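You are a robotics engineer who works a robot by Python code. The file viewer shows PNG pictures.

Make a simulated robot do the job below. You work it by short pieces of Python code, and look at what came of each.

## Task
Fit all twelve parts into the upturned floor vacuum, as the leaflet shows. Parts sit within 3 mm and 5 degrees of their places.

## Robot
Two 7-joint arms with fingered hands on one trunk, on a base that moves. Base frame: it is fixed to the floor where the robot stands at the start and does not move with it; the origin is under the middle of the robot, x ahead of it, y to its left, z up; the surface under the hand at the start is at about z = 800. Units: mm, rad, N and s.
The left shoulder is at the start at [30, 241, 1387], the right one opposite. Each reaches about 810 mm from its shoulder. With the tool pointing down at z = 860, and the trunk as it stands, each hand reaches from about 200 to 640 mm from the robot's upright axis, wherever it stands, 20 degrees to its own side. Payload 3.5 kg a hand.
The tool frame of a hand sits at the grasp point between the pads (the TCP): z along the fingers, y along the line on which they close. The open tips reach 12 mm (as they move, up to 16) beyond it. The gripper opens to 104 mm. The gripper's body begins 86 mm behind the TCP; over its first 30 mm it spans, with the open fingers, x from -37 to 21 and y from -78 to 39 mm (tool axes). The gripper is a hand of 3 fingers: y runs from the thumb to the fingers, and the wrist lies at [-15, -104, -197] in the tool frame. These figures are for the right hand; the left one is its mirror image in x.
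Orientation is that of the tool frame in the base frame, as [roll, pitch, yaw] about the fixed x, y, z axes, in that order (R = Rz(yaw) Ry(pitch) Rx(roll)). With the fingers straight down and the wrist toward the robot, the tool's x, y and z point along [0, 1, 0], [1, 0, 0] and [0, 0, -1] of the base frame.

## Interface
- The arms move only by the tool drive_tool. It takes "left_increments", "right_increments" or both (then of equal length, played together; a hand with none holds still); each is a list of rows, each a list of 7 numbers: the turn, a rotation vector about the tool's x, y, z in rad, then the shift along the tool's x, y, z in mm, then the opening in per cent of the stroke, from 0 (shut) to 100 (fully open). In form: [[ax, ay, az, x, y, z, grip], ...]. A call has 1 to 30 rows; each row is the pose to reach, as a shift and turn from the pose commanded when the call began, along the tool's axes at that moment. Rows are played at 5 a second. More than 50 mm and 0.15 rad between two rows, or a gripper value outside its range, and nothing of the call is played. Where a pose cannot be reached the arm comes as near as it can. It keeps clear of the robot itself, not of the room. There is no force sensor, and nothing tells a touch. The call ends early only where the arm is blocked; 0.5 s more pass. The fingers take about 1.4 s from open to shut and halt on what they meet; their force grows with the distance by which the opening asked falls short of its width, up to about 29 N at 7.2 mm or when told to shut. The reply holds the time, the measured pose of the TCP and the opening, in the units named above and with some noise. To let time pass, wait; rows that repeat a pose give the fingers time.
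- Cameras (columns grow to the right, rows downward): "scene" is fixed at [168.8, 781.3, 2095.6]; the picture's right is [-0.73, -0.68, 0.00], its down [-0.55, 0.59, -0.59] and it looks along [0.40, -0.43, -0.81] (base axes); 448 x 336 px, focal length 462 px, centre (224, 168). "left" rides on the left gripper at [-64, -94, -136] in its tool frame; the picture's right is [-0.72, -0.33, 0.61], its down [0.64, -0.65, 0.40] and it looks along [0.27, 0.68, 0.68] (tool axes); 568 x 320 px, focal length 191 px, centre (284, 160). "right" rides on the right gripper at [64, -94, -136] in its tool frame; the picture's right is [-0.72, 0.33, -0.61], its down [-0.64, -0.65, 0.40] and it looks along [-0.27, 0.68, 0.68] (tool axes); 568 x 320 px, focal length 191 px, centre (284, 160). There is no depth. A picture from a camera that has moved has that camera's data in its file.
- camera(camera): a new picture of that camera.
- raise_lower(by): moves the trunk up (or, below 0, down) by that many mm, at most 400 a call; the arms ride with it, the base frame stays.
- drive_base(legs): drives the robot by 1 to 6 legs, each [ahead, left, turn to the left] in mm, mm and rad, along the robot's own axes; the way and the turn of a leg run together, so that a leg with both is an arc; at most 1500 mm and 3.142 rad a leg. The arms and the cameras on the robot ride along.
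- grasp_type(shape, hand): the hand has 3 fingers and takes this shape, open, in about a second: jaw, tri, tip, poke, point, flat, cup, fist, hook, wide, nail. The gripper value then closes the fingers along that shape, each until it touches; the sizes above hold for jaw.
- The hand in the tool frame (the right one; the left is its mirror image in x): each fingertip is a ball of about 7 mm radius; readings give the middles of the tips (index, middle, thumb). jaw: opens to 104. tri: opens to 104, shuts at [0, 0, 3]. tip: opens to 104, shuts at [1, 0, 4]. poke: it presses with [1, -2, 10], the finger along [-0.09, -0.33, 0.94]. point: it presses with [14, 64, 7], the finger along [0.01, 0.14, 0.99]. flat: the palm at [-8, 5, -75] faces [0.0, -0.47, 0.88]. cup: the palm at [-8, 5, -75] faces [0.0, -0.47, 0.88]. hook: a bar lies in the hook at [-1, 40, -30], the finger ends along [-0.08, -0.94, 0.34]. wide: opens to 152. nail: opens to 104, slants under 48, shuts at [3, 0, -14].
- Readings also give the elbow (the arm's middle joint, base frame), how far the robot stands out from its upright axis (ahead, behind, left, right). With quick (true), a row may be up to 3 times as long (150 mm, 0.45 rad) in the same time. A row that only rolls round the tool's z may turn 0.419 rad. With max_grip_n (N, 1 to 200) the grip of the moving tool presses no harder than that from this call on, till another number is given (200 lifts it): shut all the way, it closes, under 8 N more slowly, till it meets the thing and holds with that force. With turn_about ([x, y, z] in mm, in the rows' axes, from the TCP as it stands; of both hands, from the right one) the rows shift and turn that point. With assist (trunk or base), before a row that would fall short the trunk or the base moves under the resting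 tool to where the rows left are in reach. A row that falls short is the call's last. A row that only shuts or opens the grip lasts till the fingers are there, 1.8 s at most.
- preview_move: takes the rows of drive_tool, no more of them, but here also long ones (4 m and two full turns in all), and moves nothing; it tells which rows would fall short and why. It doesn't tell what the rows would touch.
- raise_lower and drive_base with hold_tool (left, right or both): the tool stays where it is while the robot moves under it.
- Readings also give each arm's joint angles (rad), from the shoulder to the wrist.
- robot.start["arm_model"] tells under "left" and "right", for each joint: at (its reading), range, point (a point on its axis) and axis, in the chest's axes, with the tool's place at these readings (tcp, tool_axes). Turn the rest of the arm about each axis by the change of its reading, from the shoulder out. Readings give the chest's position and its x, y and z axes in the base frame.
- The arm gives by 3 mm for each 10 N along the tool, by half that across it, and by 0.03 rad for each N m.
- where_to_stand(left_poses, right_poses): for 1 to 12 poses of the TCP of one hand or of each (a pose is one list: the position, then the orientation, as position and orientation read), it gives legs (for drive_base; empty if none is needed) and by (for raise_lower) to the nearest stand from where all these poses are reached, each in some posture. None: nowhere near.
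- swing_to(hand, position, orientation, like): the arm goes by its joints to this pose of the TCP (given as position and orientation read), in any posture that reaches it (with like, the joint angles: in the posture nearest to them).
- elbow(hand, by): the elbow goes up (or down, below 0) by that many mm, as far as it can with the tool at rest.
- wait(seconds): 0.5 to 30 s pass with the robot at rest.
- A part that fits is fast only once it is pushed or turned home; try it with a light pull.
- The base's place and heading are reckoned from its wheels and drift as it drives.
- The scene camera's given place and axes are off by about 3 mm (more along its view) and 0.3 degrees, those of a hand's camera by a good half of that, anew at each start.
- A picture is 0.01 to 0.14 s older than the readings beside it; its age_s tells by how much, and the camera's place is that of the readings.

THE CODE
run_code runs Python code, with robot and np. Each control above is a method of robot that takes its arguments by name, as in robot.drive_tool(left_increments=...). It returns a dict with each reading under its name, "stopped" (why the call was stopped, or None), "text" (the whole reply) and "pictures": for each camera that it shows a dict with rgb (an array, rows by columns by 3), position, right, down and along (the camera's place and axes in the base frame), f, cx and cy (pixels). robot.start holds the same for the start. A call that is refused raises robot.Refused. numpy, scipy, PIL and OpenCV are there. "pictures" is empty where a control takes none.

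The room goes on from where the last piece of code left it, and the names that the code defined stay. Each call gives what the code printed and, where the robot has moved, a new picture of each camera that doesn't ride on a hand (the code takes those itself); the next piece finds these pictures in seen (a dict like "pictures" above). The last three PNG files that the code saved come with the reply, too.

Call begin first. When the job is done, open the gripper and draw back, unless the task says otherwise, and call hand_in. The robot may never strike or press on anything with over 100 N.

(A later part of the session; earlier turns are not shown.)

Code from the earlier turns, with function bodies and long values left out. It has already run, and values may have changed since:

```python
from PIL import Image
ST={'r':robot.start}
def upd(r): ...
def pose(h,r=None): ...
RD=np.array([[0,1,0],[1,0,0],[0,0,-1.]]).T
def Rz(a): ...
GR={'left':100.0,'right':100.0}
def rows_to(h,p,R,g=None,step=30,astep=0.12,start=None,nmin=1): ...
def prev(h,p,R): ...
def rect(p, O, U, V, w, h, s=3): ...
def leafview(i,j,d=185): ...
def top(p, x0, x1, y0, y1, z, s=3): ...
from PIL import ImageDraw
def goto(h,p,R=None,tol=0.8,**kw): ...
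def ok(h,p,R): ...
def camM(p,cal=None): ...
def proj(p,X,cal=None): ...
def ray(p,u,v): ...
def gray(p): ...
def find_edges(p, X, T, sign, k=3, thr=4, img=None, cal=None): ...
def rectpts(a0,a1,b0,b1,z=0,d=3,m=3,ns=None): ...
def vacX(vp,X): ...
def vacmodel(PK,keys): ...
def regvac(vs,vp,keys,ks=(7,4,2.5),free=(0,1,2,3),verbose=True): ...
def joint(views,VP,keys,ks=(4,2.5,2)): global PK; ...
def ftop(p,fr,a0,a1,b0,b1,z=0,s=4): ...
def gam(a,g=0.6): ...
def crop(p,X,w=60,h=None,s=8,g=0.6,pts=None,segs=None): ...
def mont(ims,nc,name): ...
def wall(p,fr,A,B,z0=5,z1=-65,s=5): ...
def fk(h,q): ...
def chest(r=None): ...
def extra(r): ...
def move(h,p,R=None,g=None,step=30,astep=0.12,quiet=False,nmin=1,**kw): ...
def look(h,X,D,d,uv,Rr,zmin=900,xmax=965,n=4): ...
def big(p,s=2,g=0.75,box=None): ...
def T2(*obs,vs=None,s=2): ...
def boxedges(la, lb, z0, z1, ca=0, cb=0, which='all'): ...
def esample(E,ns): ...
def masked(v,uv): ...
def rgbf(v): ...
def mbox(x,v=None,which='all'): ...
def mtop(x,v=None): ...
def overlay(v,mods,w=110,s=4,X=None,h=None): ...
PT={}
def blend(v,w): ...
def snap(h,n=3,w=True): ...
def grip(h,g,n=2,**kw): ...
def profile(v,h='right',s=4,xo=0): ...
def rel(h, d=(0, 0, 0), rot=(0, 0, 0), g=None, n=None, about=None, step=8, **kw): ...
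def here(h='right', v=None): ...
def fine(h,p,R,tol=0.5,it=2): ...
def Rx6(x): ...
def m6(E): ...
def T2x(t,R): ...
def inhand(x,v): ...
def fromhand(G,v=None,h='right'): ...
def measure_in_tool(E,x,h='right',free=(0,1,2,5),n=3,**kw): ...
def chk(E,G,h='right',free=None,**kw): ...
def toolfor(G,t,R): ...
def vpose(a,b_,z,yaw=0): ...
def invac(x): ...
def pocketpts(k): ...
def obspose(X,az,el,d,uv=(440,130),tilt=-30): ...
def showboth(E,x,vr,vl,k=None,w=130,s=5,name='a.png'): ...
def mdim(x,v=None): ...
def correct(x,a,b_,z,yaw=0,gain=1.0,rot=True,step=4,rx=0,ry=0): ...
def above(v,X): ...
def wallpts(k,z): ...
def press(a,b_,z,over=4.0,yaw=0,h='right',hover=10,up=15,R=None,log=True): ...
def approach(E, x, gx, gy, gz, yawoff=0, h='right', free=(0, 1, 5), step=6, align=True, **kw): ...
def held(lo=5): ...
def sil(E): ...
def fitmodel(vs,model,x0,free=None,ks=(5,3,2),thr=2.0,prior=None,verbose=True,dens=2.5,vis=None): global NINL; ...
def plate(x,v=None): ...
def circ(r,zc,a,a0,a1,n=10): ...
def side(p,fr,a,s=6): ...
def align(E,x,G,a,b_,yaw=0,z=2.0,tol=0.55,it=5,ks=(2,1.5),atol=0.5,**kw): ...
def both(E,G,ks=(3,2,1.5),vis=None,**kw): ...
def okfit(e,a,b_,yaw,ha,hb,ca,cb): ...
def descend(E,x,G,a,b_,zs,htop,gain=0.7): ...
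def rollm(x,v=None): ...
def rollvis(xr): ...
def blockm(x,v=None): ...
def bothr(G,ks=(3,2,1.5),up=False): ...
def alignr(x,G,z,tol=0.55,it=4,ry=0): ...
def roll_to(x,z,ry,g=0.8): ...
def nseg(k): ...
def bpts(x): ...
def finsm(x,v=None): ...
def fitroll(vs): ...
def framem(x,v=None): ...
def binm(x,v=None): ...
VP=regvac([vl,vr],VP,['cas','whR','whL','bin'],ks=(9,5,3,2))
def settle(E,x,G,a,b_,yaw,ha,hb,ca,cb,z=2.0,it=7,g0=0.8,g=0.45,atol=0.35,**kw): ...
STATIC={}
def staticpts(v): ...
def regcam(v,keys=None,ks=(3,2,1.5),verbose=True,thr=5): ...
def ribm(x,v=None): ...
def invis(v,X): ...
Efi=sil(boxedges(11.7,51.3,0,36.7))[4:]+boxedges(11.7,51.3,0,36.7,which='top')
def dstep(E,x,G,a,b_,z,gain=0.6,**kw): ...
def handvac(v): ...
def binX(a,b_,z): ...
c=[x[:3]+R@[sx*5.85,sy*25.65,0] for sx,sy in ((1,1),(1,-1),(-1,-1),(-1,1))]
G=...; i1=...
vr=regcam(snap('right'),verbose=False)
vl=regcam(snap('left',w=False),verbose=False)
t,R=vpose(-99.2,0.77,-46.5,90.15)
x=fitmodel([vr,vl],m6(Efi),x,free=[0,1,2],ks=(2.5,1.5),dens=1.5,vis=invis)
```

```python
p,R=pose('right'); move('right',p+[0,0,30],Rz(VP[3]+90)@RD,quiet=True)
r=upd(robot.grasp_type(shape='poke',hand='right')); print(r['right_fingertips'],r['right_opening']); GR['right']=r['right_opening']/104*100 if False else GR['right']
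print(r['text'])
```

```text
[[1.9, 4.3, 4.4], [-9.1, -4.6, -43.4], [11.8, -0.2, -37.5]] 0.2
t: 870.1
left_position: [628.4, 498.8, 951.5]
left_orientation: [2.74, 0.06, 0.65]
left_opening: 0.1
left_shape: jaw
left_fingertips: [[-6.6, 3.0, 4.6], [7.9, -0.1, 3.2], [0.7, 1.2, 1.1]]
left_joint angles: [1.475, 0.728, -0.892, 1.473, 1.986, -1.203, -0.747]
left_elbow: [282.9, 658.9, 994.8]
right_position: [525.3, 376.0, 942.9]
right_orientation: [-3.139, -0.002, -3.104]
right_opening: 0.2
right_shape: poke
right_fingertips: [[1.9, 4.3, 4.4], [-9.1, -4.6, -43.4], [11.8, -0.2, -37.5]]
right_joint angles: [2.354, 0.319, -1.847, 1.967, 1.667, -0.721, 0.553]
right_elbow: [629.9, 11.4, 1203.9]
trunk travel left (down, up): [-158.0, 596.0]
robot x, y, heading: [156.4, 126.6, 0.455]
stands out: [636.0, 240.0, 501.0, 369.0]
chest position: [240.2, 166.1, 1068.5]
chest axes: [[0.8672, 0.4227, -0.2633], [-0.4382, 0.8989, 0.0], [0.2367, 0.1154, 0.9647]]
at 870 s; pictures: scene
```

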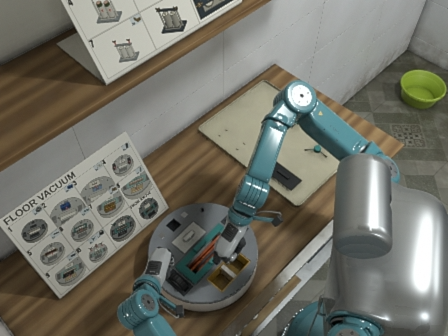

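```python
upd(robot.wait(seconds=1)); print(ST['r']['right_fingertips'])
v1,vl1=press(-99.2,0.5,-8.3,over=6,yaw=90,hover=14,up=45)
vr=regcam(snap('right'),verbose=False); vl=regcam(snap('left',w=False),verbose=False)
x=fitmodel([vr,vl],m6(Efi),x,free=[0,1,2],ks=(2.5,1.5),dens=1.5,vis=invis); print(invac(x))
mont([crop(v1,vacX(VP,[-99,0,-8]),100,s=6),crop(vl1,vacX(VP,[-99,0,-8]),100,s=6),overlay(vr,[(m6(Efi),x)],100,6),overlay(vl,[(m6(Efi),x)],100,6)],2,'a.png')
```

```text
[[1.8, -0.5, 3.1], [-9.8, -4.3, -46.7], [6.3, -2.8, -40.8]]
tip bottom at [-100.78    3.68   -8.68] asked -14.3 tip [2.6, -0.6, 3.2]
[525.44, 373.55, 827.88, 0.0, 0.0, 92.26] n 248 inl 235 mad 0.15 sd [0.07, 0.06, 0.08]
[-99.25   0.37 -44.86   0.     0.    90.15]
at 878 s; pictures: scene, a.png
```

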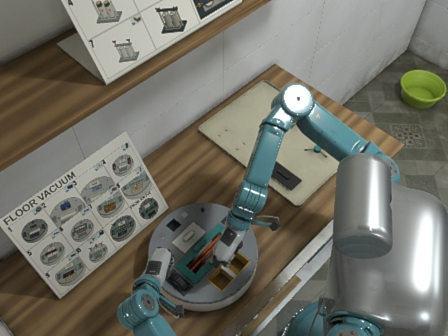

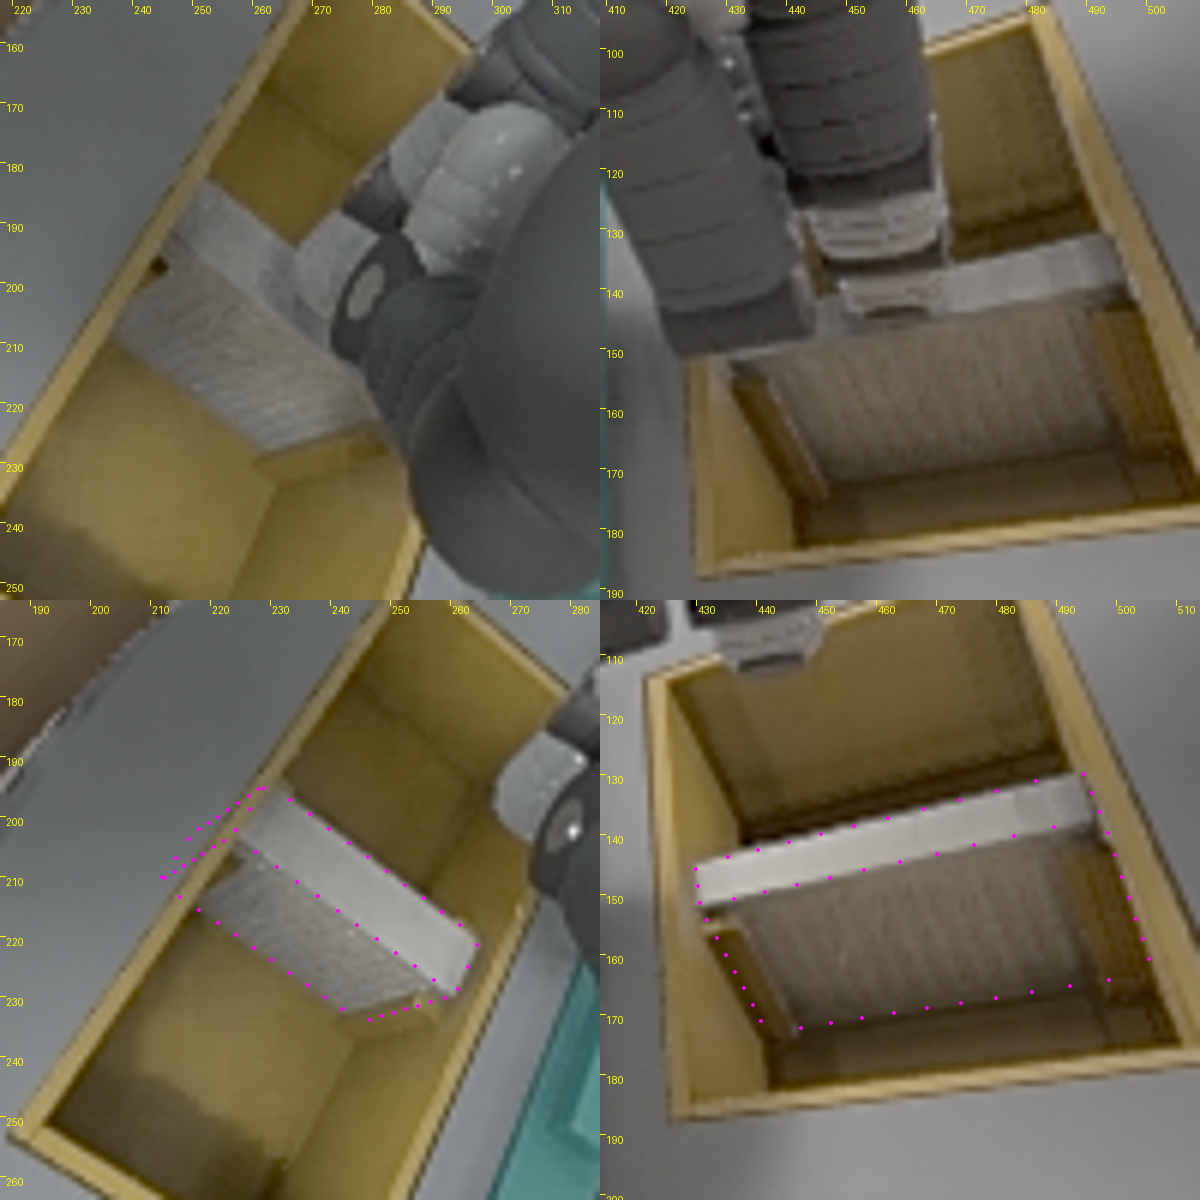

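```python
xfil=x.copy()
p,R=pose('right')
for yaw in (0,180):
    R2=Rz(VP[3]+yaw)@RD
    rows=rows_to('right',vacX(VP,[-99,0.8,60]),Rz(VP[3]+90+(yaw-90)*0.999)@RD,step=40,astep=0.14)
    print(yaw,robot.preview_move(right_increments=rows)['text'])
    print(yaw,prev('right',vacX(VP,[-99,0.8,-3]),Rz(VP[3]+90+(yaw-90)*0.999)@RD))
print(PT['lid'],PT['lidh'],PT['cov'],PT['covh']); print({k:(v_[1]) for k,v_ in STATIC.items()}); print(STATIC['frame'][0] if 'frame' in STATIC else STATIC.keys())
```

```text
0 every row is in reach
right fingertips at the last pose, as now bent (base frame): [[526.0, 375.0, 929.0], [521.0, 364.0, 979.0], [521.0, 379.0, 973.0]]
0 every row is in reach
right fingertips at the last pose, as now bent (base frame): [[526.0, 375.0, 866.0], [521.0, 364.0, 916.0], [521.0, 379.0, 910.0]]
180 every row is in reach
right fingertips at the last pose, as now bent (base frame): [[524.0, 371.0, 929.0], [528.0, 382.0, 979.0], [528.0, 367.0, 973.0]]
180 every row is in reach
right fingertips at the last pose, as now bent (base frame): [[524.0, 371.0, 866.0], [528.0, 382.0, 916.0], [528.0, 367.0, 910.0]]
[646.81 -25.59  88.23  59.92 121.47 808.   810.46] [645.49 -25.37  88.5   11.03  48.51 811.   819.93] [ 762.33 -168.93   89.42   51.89   92.39  807.    812.16] [ 762.46 -169.17   89.     11.35   35.49  810.    820.67]
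{'frame': array([-18.07,   0.05,  -4.33,   0.  ,   0.  ,   0.08]), 'cover': array([55.6 , -0.15, -4.3 ,  0.  ,  0.  , -0.1 ]), 'bin': array([-99.19,   0.77, -49.01,   0.2 ,  -0.09,   0.15])}
[(array([ 38.78, -93.86,   8.3 ]), array([38.78, 93.86,  8.3 ]), array([2., 0., 0.]), array([0., 0., 1.])), (array([-38.78,  93.86,   8.3 ]), array([38.78, 93.86,  8.3 ]), array([0., 2., 0.]), array([0., 0., 1.])), (array([-38.78, -93.86,   8.3 ]), array([-38.78,  93.86,   8.3 ]), array([-2., -0., -0.]), array([0., 0., 1.])), (array([-38.78, -93.86,   8.3 ]), array([ 38.78, -93.86,   8.3 ]), array([-0., -2., -0.]), array([0., 0., 1.])), (array([ 38.78, -93.86,   5.7 ]), array([38.78, 93.86,  5.7 ]), array([2., 0., 0.]), array([-0., -0., -1.])), (array([-38.78,  93.86,   5.7 ]), array([38.78, 93.86,  5.7 ]), array([0., 2., 0.]), array([-0., -0., -1.])), (array([-38.78, -93.86,   5.7 ]), array([-38.78,  93.86,   5.7 ]), array([-2., -0., -0.]), array([-0., -0., -1.])), (array([-38.78, -93.86,   5.7 ]), array([ 38.78, -93.86,   5.7 ]), array([-0., -2., -0.]), array([-0., -0., -1.])), (array([38.78, 93.86,  5.7 ]), array([38.78, 93.86,  8.3 ]), array([2., 0., 0.]), array([0., 1., 0.])), (array([ 38.78, -93.86,   5.7 ]), array([ 38.78, -93.86,   8.3 ]), array([2., 0., 0.]), array([-0., -1., -0.])), (array([-38.78,  93.86,   5.7 ]), array([-38.78,  93.86,   8.3 ]), array([-2., -0., -0.]), array([0., 1., 0.])), (array([-38.78, -93.86,   5.7 ]), array([-38.78, -93.86,   8.3 ]), array([-2., -0., -0.]), array([-0., -1., -0.])), (array([ 19.99, -72.32,   8.3 ]), array([19.99, 72.32,  8.3 ]), array([0., 0., 1.]), array([0., 0., 1.])), (array([-19.99,  72.32,   8.3 ]), array([19.99, 72.32,  8.3 ]), array([0., 0., 1.]), array([0., 0., 1.])), (array([-19.99, -72.32,   8.3 ]), array([-19.99,  72.32,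   8.3 ]), array([0., 0., 1.]), array([0., 0., 1.])), (array([-19.99, -72.32,   8.3 ]), array([ 19.99, -72.32,   8.3 ]), array([0., 0., 1.]), array([0., 0., 1.])), (array([ 35.38, -21.37,  17.03]), array([35.38, 21.37, 17.03]), array([1., 0., 0.]), array([0., 0., 1.])), (array([23.7 , 21.37, 17.03]), array([35.38, 21.37, 17.03]), array([0., 1., 0.]), array([0., 0., 1.])), (array([ 23.7 , -21.37,  17.03]), array([23.7 , 21.37, 17.03]), array([-1., -0., -0.]), array([0., 0., 1.])), (array([ 23.7 , -21.37,  17.03]), array([ 35.38, -21.37,  17.03]), array([-0., -1., -0.]), array([0., 0., 1.])), (array([-23.7 , -21.37,  17.03]), array([-23.7 ,  21.37,  17.03]), array([1., 0., 0.]), array([0., 0., 1.])), (array([-35.38,  21.37,  17.03]), array([-23.7 ,  21.37,  17.03]), array([0., 1., 0.]), array([0., 0., 1.])), (array([-35.38, -21.37,  17.03]), array([-35.38,  21.37,  17.03]), array([-1., -0., -0.]), array([0., 0., 1.])), (array([-35.38, -21.37,  17.03]), array([-23.7 , -21.37,  17.03]), array([-0., -1., -0.]), array([0., 0., 1.]))]
at 878 s; pictures: scene
```

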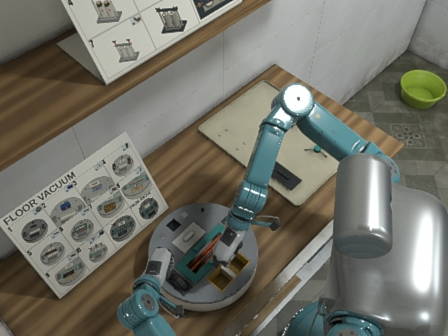

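```python
move('right',vacX(VP,[-99,0.8,70]),Rz(VP[3]+90)@RD,quiet=True)
move('right',vacX(VP,[-99,0.8,70]),Rz(VP[3]+1)@RD)
r=upd(robot.grasp_type(shape='nail',hand='right'))
grip('right',10,n=4); 
move('right',vacX(VP,[-99,0.8,35]),Rz(VP[3]+1)@RD)
vl=regcam(snap('left'),verbose=False); vr=regcam(snap('right',w=False),verbose=False); print(ST['r']['right_fingertips'],ST['r']['right_opening'],handvac(vr))
tp,tR=here('right',vr)
im=rect(vl,tp+tR@[3,80,-70],-tR[:,1],tR[:,2],160,100,s=7)
im=Image.fromarray(gam(im.clip(0,255),0.6).astype(np.uint8)); d=ImageDraw.Draw(im)
for y in range(-80,81,20): d.line([(80-y)*7,0,(80-y)*7,700],fill=(255,255,0)); d.text(((80-y)*7+2,2),str(y))
for z in range(-70,31,10): d.line([0,(z+70)*7,1120,(z+70)*7],fill=(0,255,255)); d.text((2,(z+70)*7+2),str(z))
im.save('a.png'); mont([big(vl),big(vr)],1,'b.png')
```

```text
right at [523.1 374.4 943.3] err [-2.58  0.41  0.55] ang [ 0.1 -0.   0.1] open 0.2 elb [565.7, 127.7, 1217.5] q [2.41, -0.11, -1.75, 1.81, 1.57, -1.63, 2.25]
right at [526.  373.1 908.5] err [ 0.32 -0.89  0.75] ang [ 0.1  0.  -0.2] open 10.4 elb [586.6, 133.0, 1172.2] q [2.23, -0.11, -1.73, 1.83, 1.42, -1.72, 2.3]
[[3.2, 11.9, -14.0], [-9.8, -4.3, -46.7], [2.9, -12.6, -14.7]] 10.4 [-99.93   0.13  36.06   0.05  -0.16   0.63]
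at 887 s; pictures: scene, a.png, b.png
```

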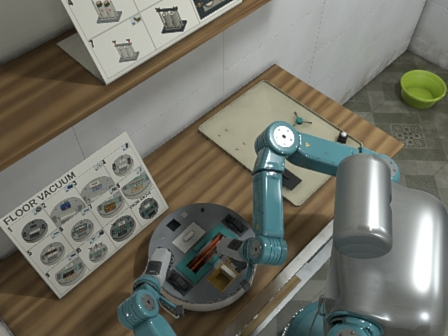

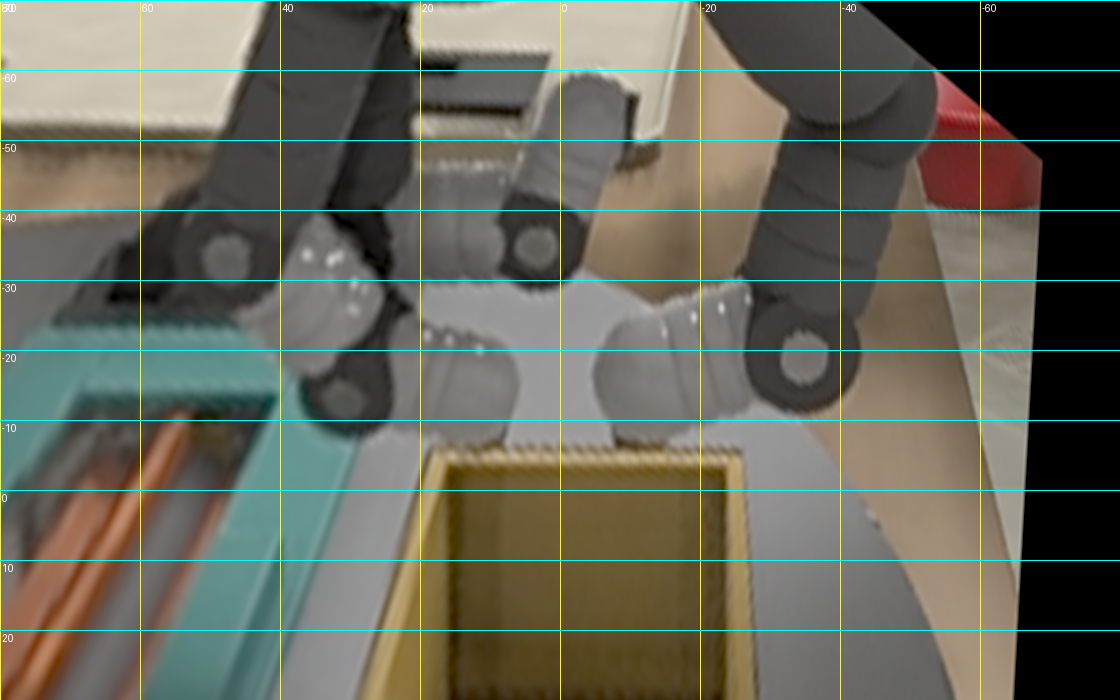

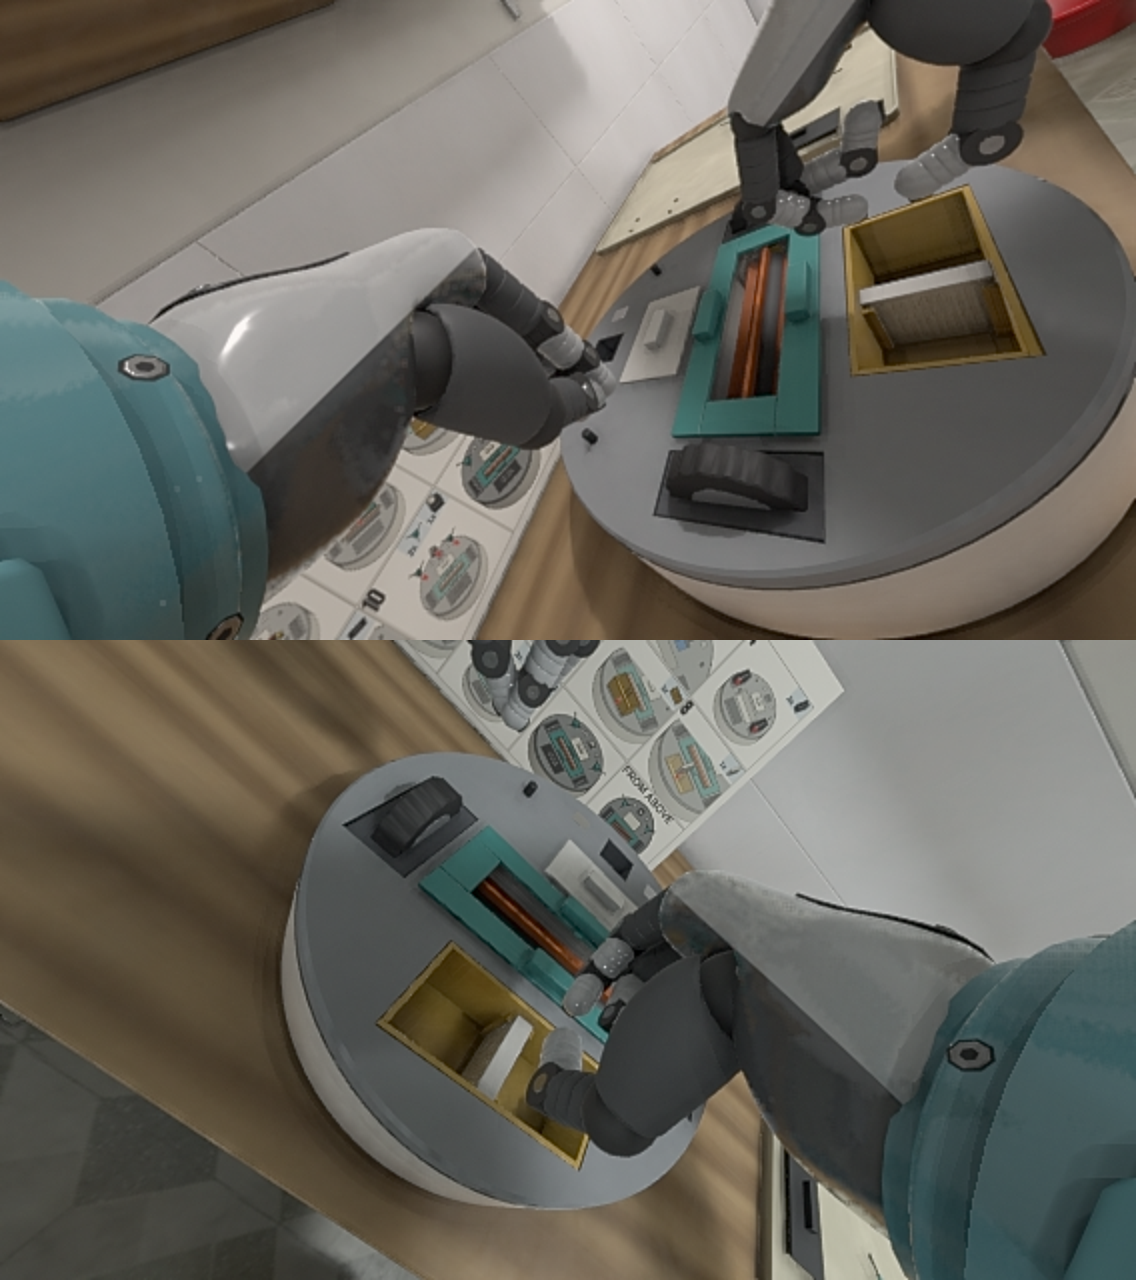

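```python
move('right',vacX(VP,[-99,0.8,80]),Rz(VP[3]+1)@RD,quiet=True)
move('right',vacX(VP,[-99,-40,80]),Rz(60)@RD,quiet=True)
grip('right',19,n=2)
move('right',[645,-26,945],Rz(88)@RD)
LV=[]
for z in (900,860):
    move('right',[645,-26,z],Rz(88)@RD,quiet=True); LV.append(snap('right'))
mont([big(v) for v in LV],1,'a.png')
```

```text
right at [646.1 -28.7 942.2] err [ 1.1 -2.7 -2.8] ang [-0.1  0.1 -0.2] open 19.8 elb [469.2, -324.4, 1061.2] q [1.98, 1.77, -1.4, 2.19, 2.11, -1.32, -0.63]
at 896 s; pictures: scene, a.png
```

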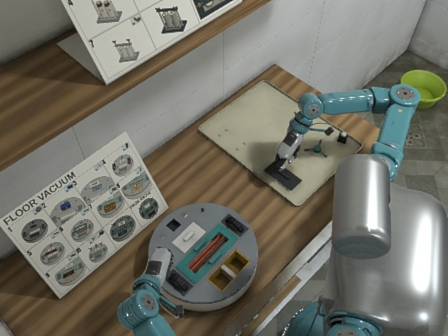

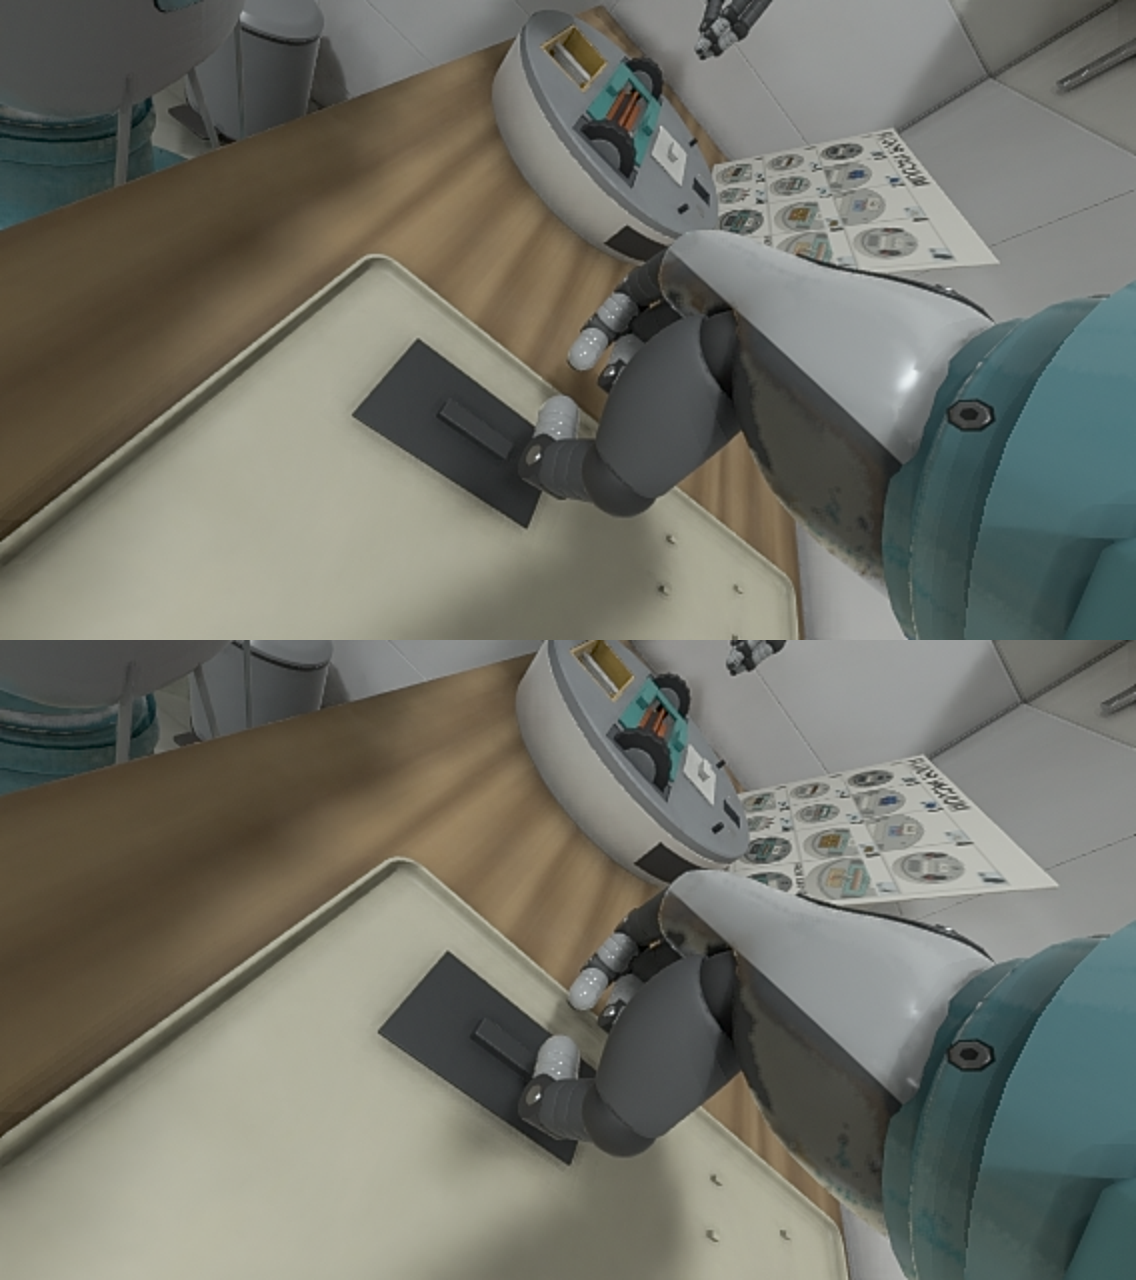

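```python
def lidE(la=59.9,lb=121.5,z0=3.2,z1=6.0,ha=11,hb=48.5,hz=15.2):
    return sil(boxedges(la,lb,z0,z1))+boxedges(ha,hb,z1,hz,which='top')
def mlid(x,v=None): return lidE(*x[6:]),Rx6(x[:6]),np.array(x[:3])
x0=np.r_[645,-26.6,804.7,0,0,88.2,59.9,121.5,3.2,6,11,48.5,15.2]
x1=fitmodel(LV,mlid,x0,free=[0,1,5],ks=(5,3,2))
x1=fitmodel(LV,mlid,x1,free=[0,1,2,5,6,7,10,11,12],ks=(2,1.5))
mont([overlay(v,[(mlid,x1)],130,6) for v in LV],2,'a.png')
Image.fromarray(gam(top(LV[0],540,760,-80,80,806,4).clip(0,255),0.6).astype(np.uint8)).save('b.png')
```

```text
[645.63, -23.47, 804.7, 0.0, 0.0, 88.93, 59.9, 121.5, 3.2, 6.0, 11.0, 48.5, 15.2] n 328 inl 161 mad 0.5 sd [0.12, 0.09, 0.16]
[645.35, -25.35, 808.73, 0.0, 0.0, 88.34, 57.35, 121.59, 3.2, 6.0, 11.06, 49.72, 14.19] n 337 inl 301 mad 0.07 sd [0.3, 0.39, 0.85, 0.09, 0.25, 0.57, 0.18, 0.47, 0.21]
at 896 s; pictures: a.png, b.png
```

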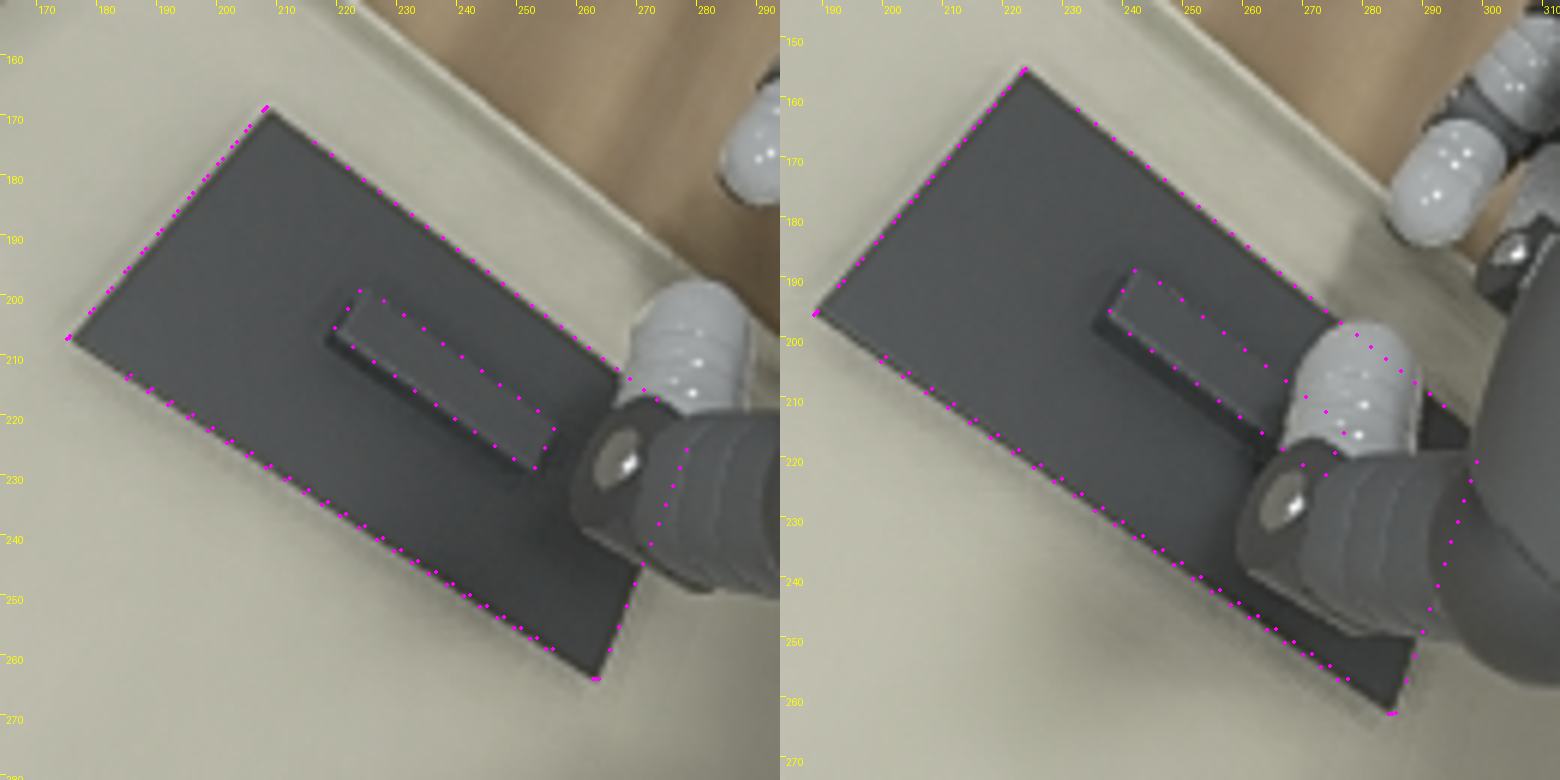

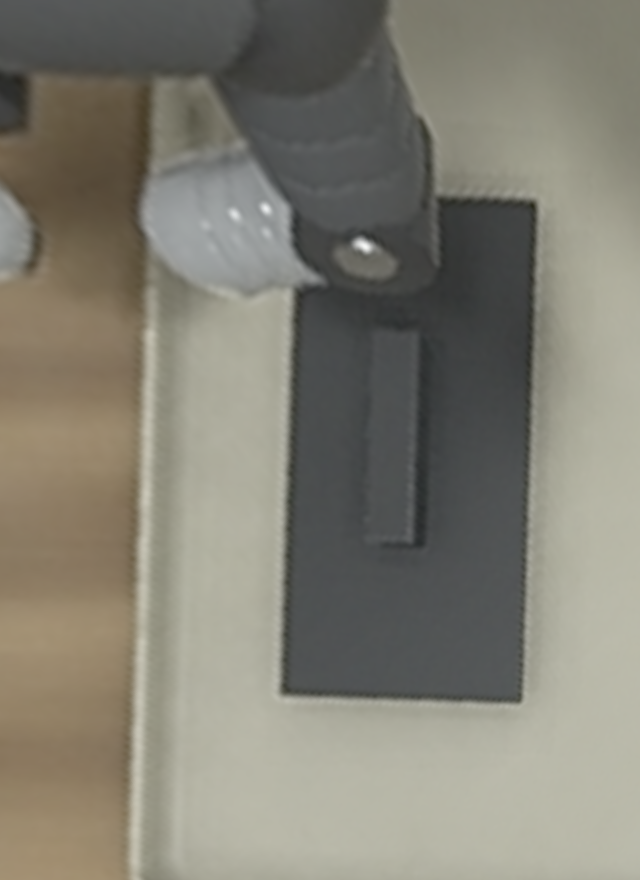

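```python
for p_ in ([645,-110,850],[720,-50,850],[620,40,880]):
    p,R=pose('right'); move('right',[p[0],p[1],880],R,quiet=True); move('right',[p_[0],p_[1],880],Rz(88)@RD,quiet=True); move('right',p_,Rz(88)@RD,quiet=True); LV.append(snap('right'))
move('right',[645,-26,880],Rz(88)@RD,quiet=True)
x2=fitmodel(LV,mlid,x1,free=[0,1,2,5,6,7,8,10,11,12],ks=(3,2,1.5))
mont([overlay(v,[(mlid,x2)],130,5) for v in LV[1:]],2,'a.png')
```

```text
[645.7, -24.27, 806.27, 0.0, 0.0, 88.33, 58.3, 122.81, 2.88, 6.0, 10.88, 50.16, 14.29] n 771 inl 647 mad 0.22 sd [0.08, 0.07, 0.19, 0.08, 0.18, 0.19, 0.34, 0.13, 0.52, 0.22]
at 907 s; pictures: scene, a.png
```

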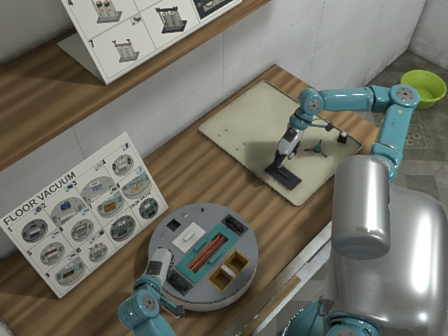

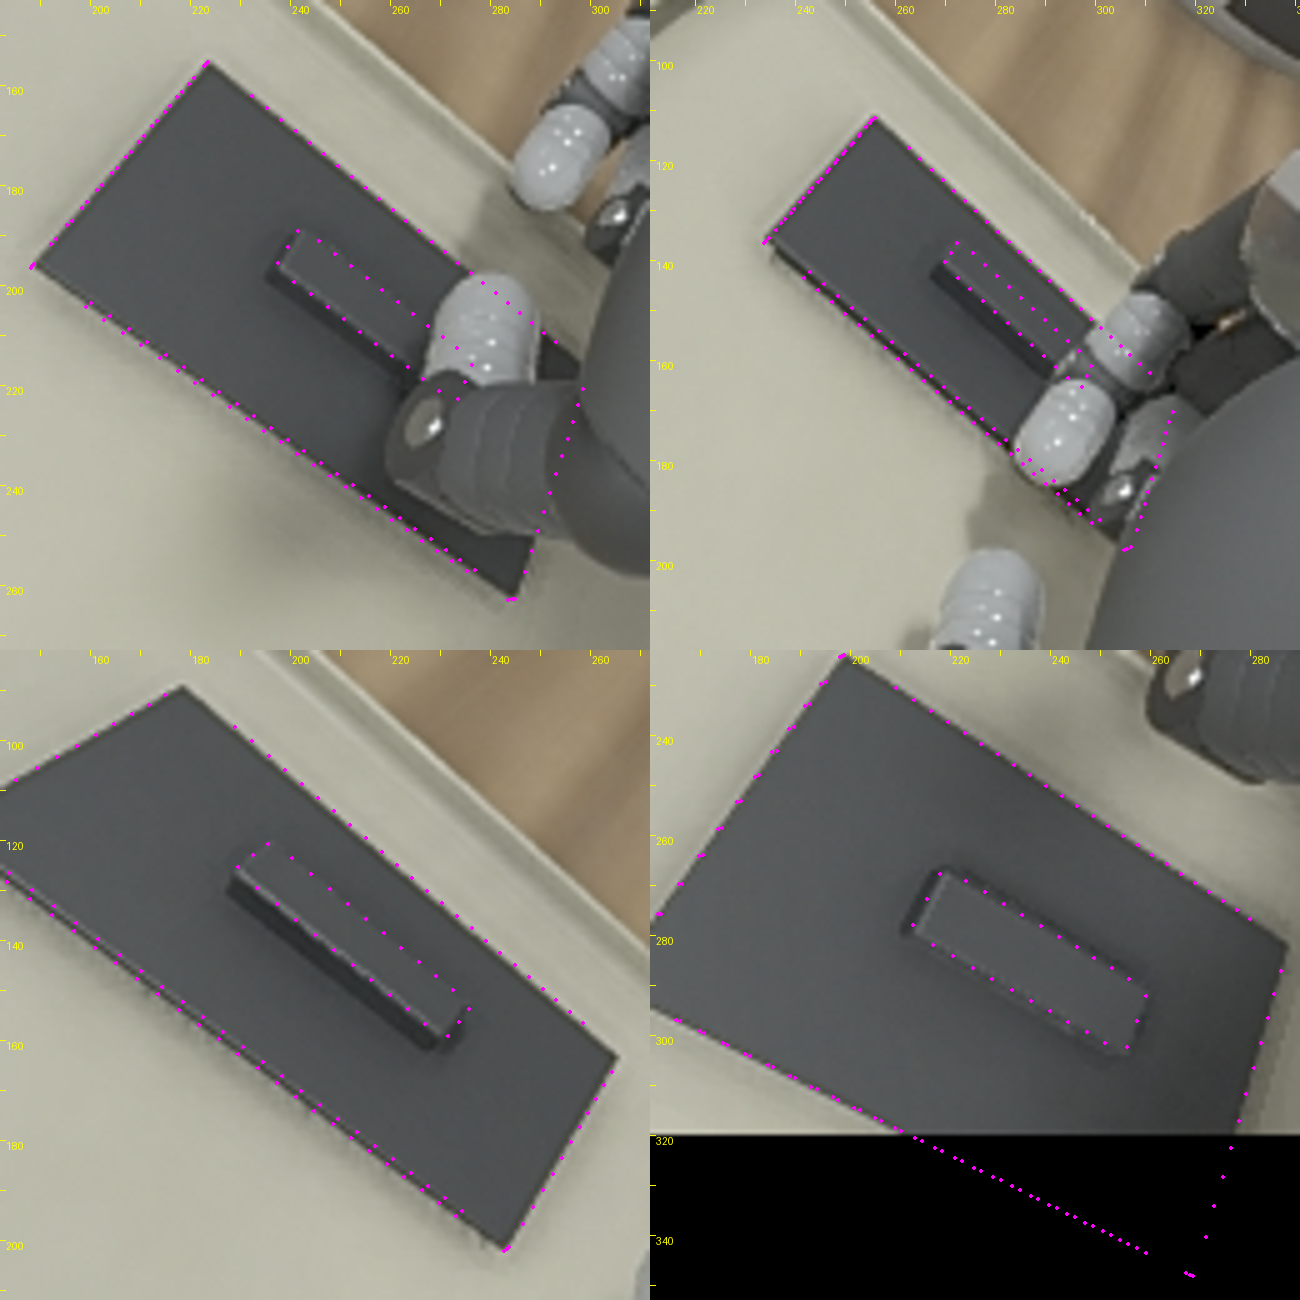

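```python
Eli=lidE(58.3,122.8,4.5,7.5,10.9,50.2,15.8); x=np.array([645.7,-24.3,804.75,0,0,88.33])
move('right',[648,-24.3,835],Rz(88.3)@RD,quiet=True)
x=approach(Eli,x,3.0,0,12)
x=approach(Eli,x,3.0,0,6)
x,G,v=measure_in_tool(Eli,x,free=(0,1,2,5)); print(G, ST['r']['right_fingertips'])
mont([overlay(v,[(m6(Eli),x)],150,6)],1,'a.png')
```

```text
was [ 1.47  1.1  29.37] x [646.69 -24.37 804.75   0.     0.    88.34]
 was [ 2.78 -0.42 13.  ] x [645.64 -23.92 804.75   0.     0.    88.45]
[645.7, -24.68, 803.74, 0.0, 0.0, 88.2] n 101 inl 86 mad 0.05 sd [0.08, 0.2, 0.34, 0.14]
(array([2.79, 0.12, 7.27]), array([[-0.01,  1.  ,  0.  ],
       [ 1.  ,  0.01, -0.  ],
       [-0.  ,  0.  , -1.  ]])) [[3.1, 17.2, -13.8], [-9.8, -4.3, -46.7], [3.8, -16.4, -15.4]]
at 911 s; pictures: scene, a.png
```

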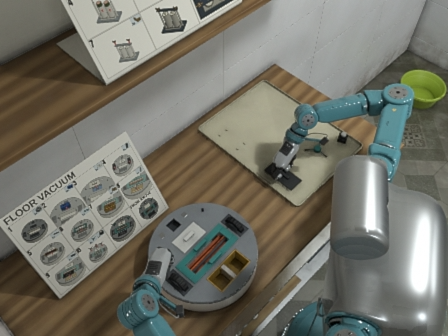

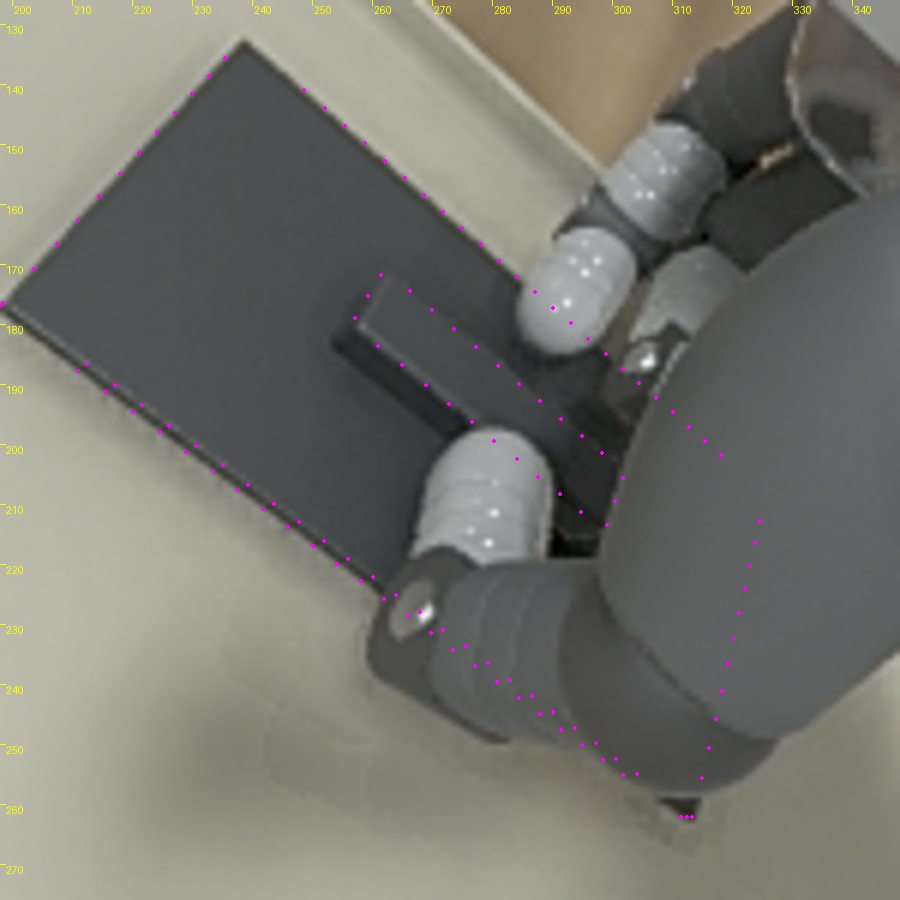

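```python
p0=pose('right')[0]; rel('right',(0,0,-6.2),step=2)
x,G,v=measure_in_tool(Eli,x,free=(0,1,2,5)); print(G[0],pose('right')[0]-p0, ST['r']['right_fingertips']); i1=overlay(v,[(m6(Eli),x)],150,4)
grip('right',0,n=3,max_grip_n=6); held(4)
x,G,v=measure_in_tool(Eli,x,free=(0,1,2,5)); print(G[0]); i2=overlay(v,[(m6(Eli),x)],150,4)
rel('right',(0,0,16),step=5); held(4)
G,x,v=chk(Eli,G); print(x)
mont([i1,i2,overlay(v,[(m6(Eli),x)],150,4)],3,'a.png')
```

```text
[645.9, -24.2, 804.96, 0.0, 0.0, 88.23] n 88 inl 73 mad 0.06 sd [0.08, 0.21, 0.38, 0.18]
[ 2.12 -0.38  1.38] [-0.1  1.1 -4.2] [[3.1, 17.2, -13.8], [-9.8, -4.3, -46.7], [3.8, -16.4, -15.4]]
opening 7.8 [3.5, 8.0, -14.0] [2.6, -14.8, -15.2]
[645.86, -25.81, 804.33, 0.0, 0.0, 88.42] n 101 inl 75 mad 0.08 sd [0.08, 0.18, 0.32, 0.16]
[ 2.35 -1.5   2.1 ]
opening 5.9 [3.7, 9.5, -13.0] [3.7, -13.2, -15.1]
in hand [ 2.11 -4.    0.77] d [-0.24 -2.5  -1.34] rot [ 0.01 -1.09 -0.21] 5.9 [[3.7, 9.5, -13.0], [-8.8, -3.2, -58.0], [3.7, -13.2, -15.1]]
[646.26 -27.46 820.11  -1.14   0.12  88.68]
at 916 s; pictures: scene, a.png
```

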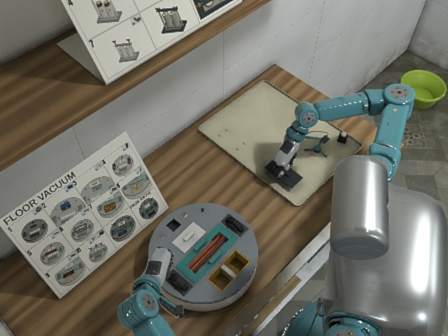

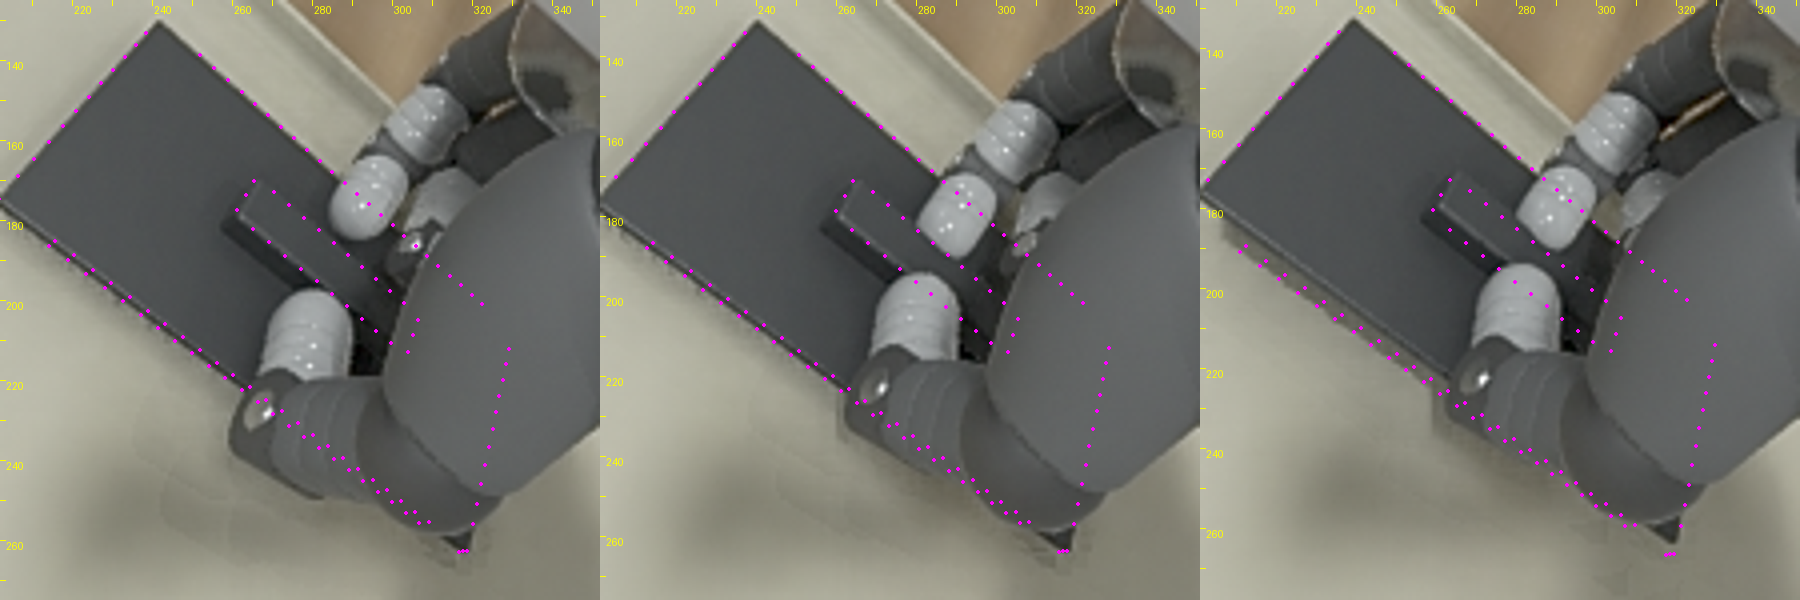

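```python
ims=[]
for i in range(3):
    upd(robot.wait(seconds=1.5)); v=snap('right',w=False); print(ST['r']['right_opening'],ST['r']['right_fingertips'])
    ims.append(crop(v,pose('right')[0]+[-20,0,10],130,s=5))
x=fitmodel([v],m6(Eli),fromhand((np.array([2.3,-1.5,1.5]),G[1]),v),ks=(2,1.5)); G=inhand(x,v); print(G)
ims.append(overlay(v,[(m6(Eli),x)],130,5,X=pose('right')[0]+[-20,0,10]))
mont(ims,2,'a.png')
```

```text
6.2 [[3.2, 8.7, -12.8], [-8.6, -1.9, -59.9], [3.7, -13.2, -15.1]]
6.6 [[3.2, 8.7, -12.8], [-8.6, -1.9, -59.9], [1.8, -14.0, -14.7]]
6.6 [[3.2, 8.7, -12.8], [-8.6, -1.9, -59.9], [1.8, -14.0, -14.7]]
[646.31, -25.67, 818.52, 0.76, 3.12, 88.76] n 92 inl 75 mad 0.1 sd [0.1, 0.44, 0.52, 0.52, 0.53, 0.26]
(array([ 2.09, -2.25,  2.25]), array([[ 0.  ,  1.  , -0.01],
       [ 1.  , -0.  ,  0.05],
       [ 0.05, -0.01, -1.  ]]))
at 920 s; pictures: scene, a.png
```

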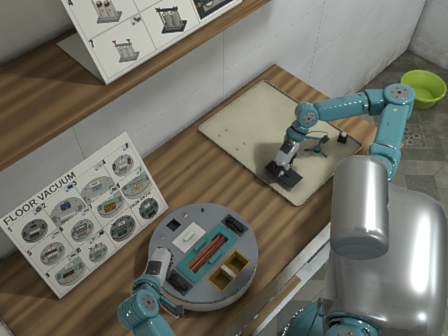

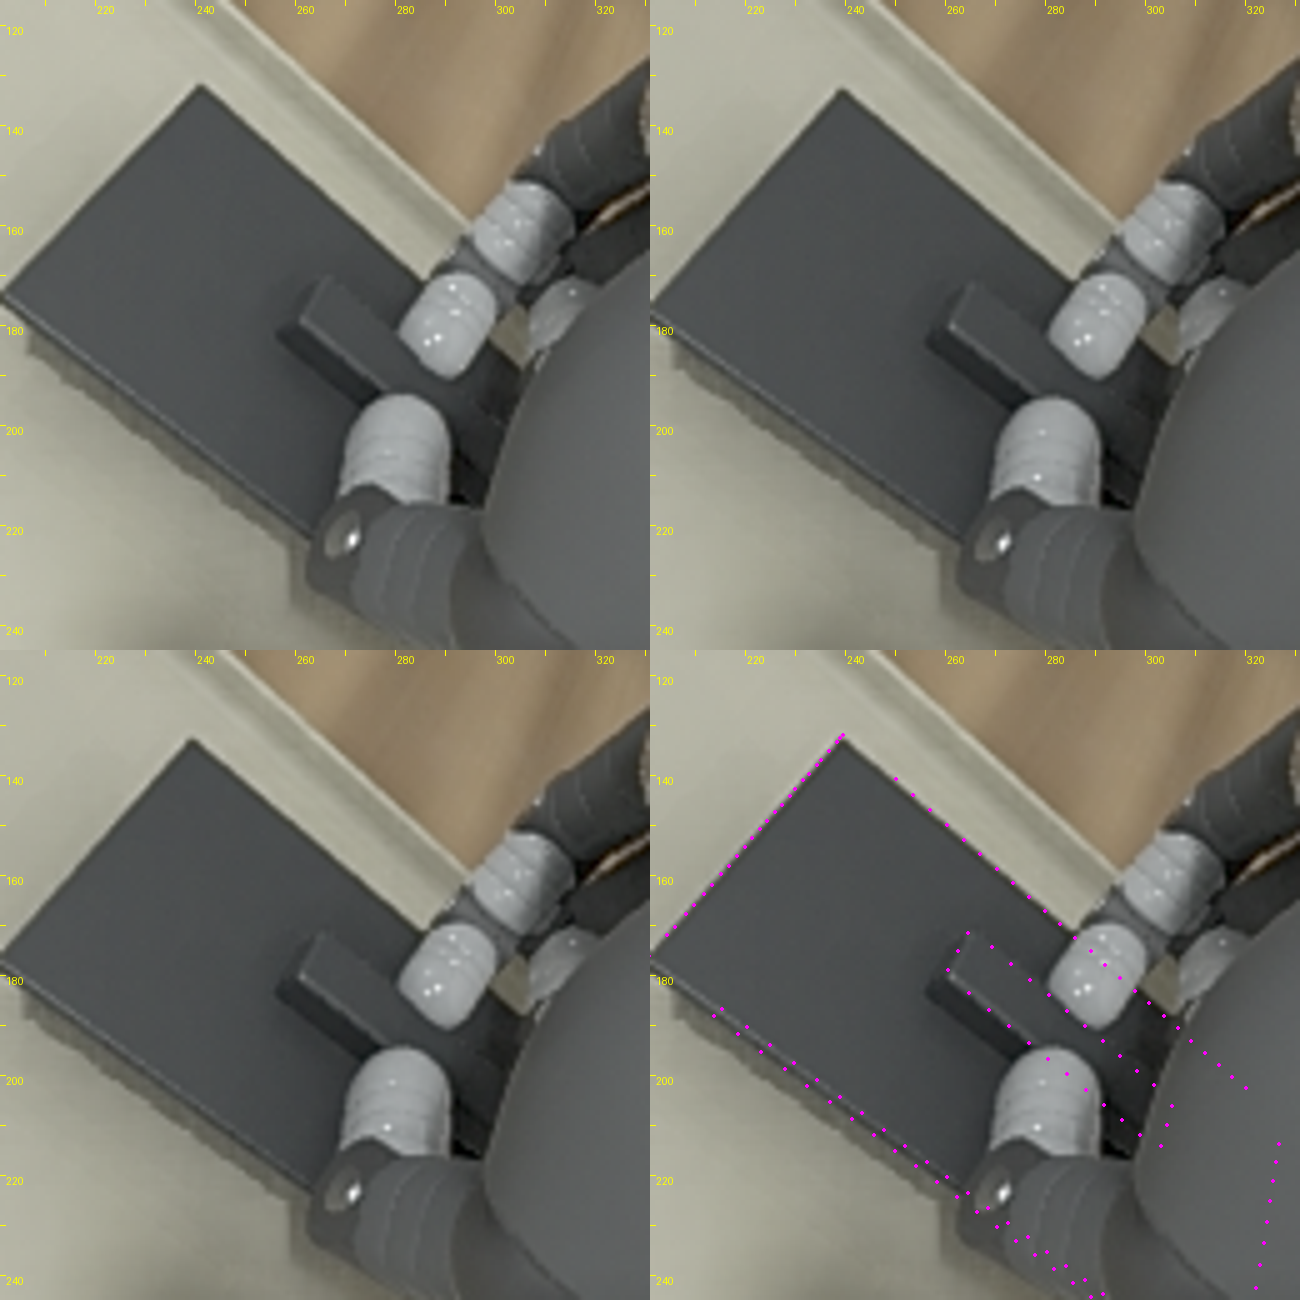

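```python
ims=[]
for d_ in ((0,-30,0),(0,30,0),(0,0,15),(0,0,-15)):
    rel('right',d_,step=15)
    v=snap('right'); print(ST['r']['right_opening'],ST['r']['right_fingertips'])
    x=fitmodel([v],m6(Eli),fromhand(G,v),ks=(2,1.5),verbose=False); G=inhand(x,v); print(G[0],x[3:])
    ims.append(crop(v,pose('right')[0]+pose('right')[1]@[20,0,-10],130,s=5))
mont(ims,2,'a.png')
```

```text
6.6 [[3.2, 8.7, -12.8], [-8.6, -1.9, -59.9], [1.8, -14.0, -14.7]]
[ 2.05 -2.07  2.4 ] [ 0.53  2.89 88.75]
6.6 [[3.2, 8.7, -12.8], [-8.6, -1.9, -59.9], [1.8, -14.0, -14.7]]
[ 2.08 -2.59  2.05] [ 0.96  3.61 88.57]
6.6 [[3.2, 8.7, -12.8], [-8.6, -1.9, -59.9], [1.8, -14.0, -14.7]]
[ 2.02 -2.26  2.29] [ 0.61  3.   88.77]
6.6 [[3.2, 8.7, -12.8], [-8.6, -1.9, -59.9], [1.8, -14.0, -14.7]]
[ 2.1  -2.64  2.04] [ 1.1   3.78 88.5 ]
at 925 s; pictures: scene, a.png
```

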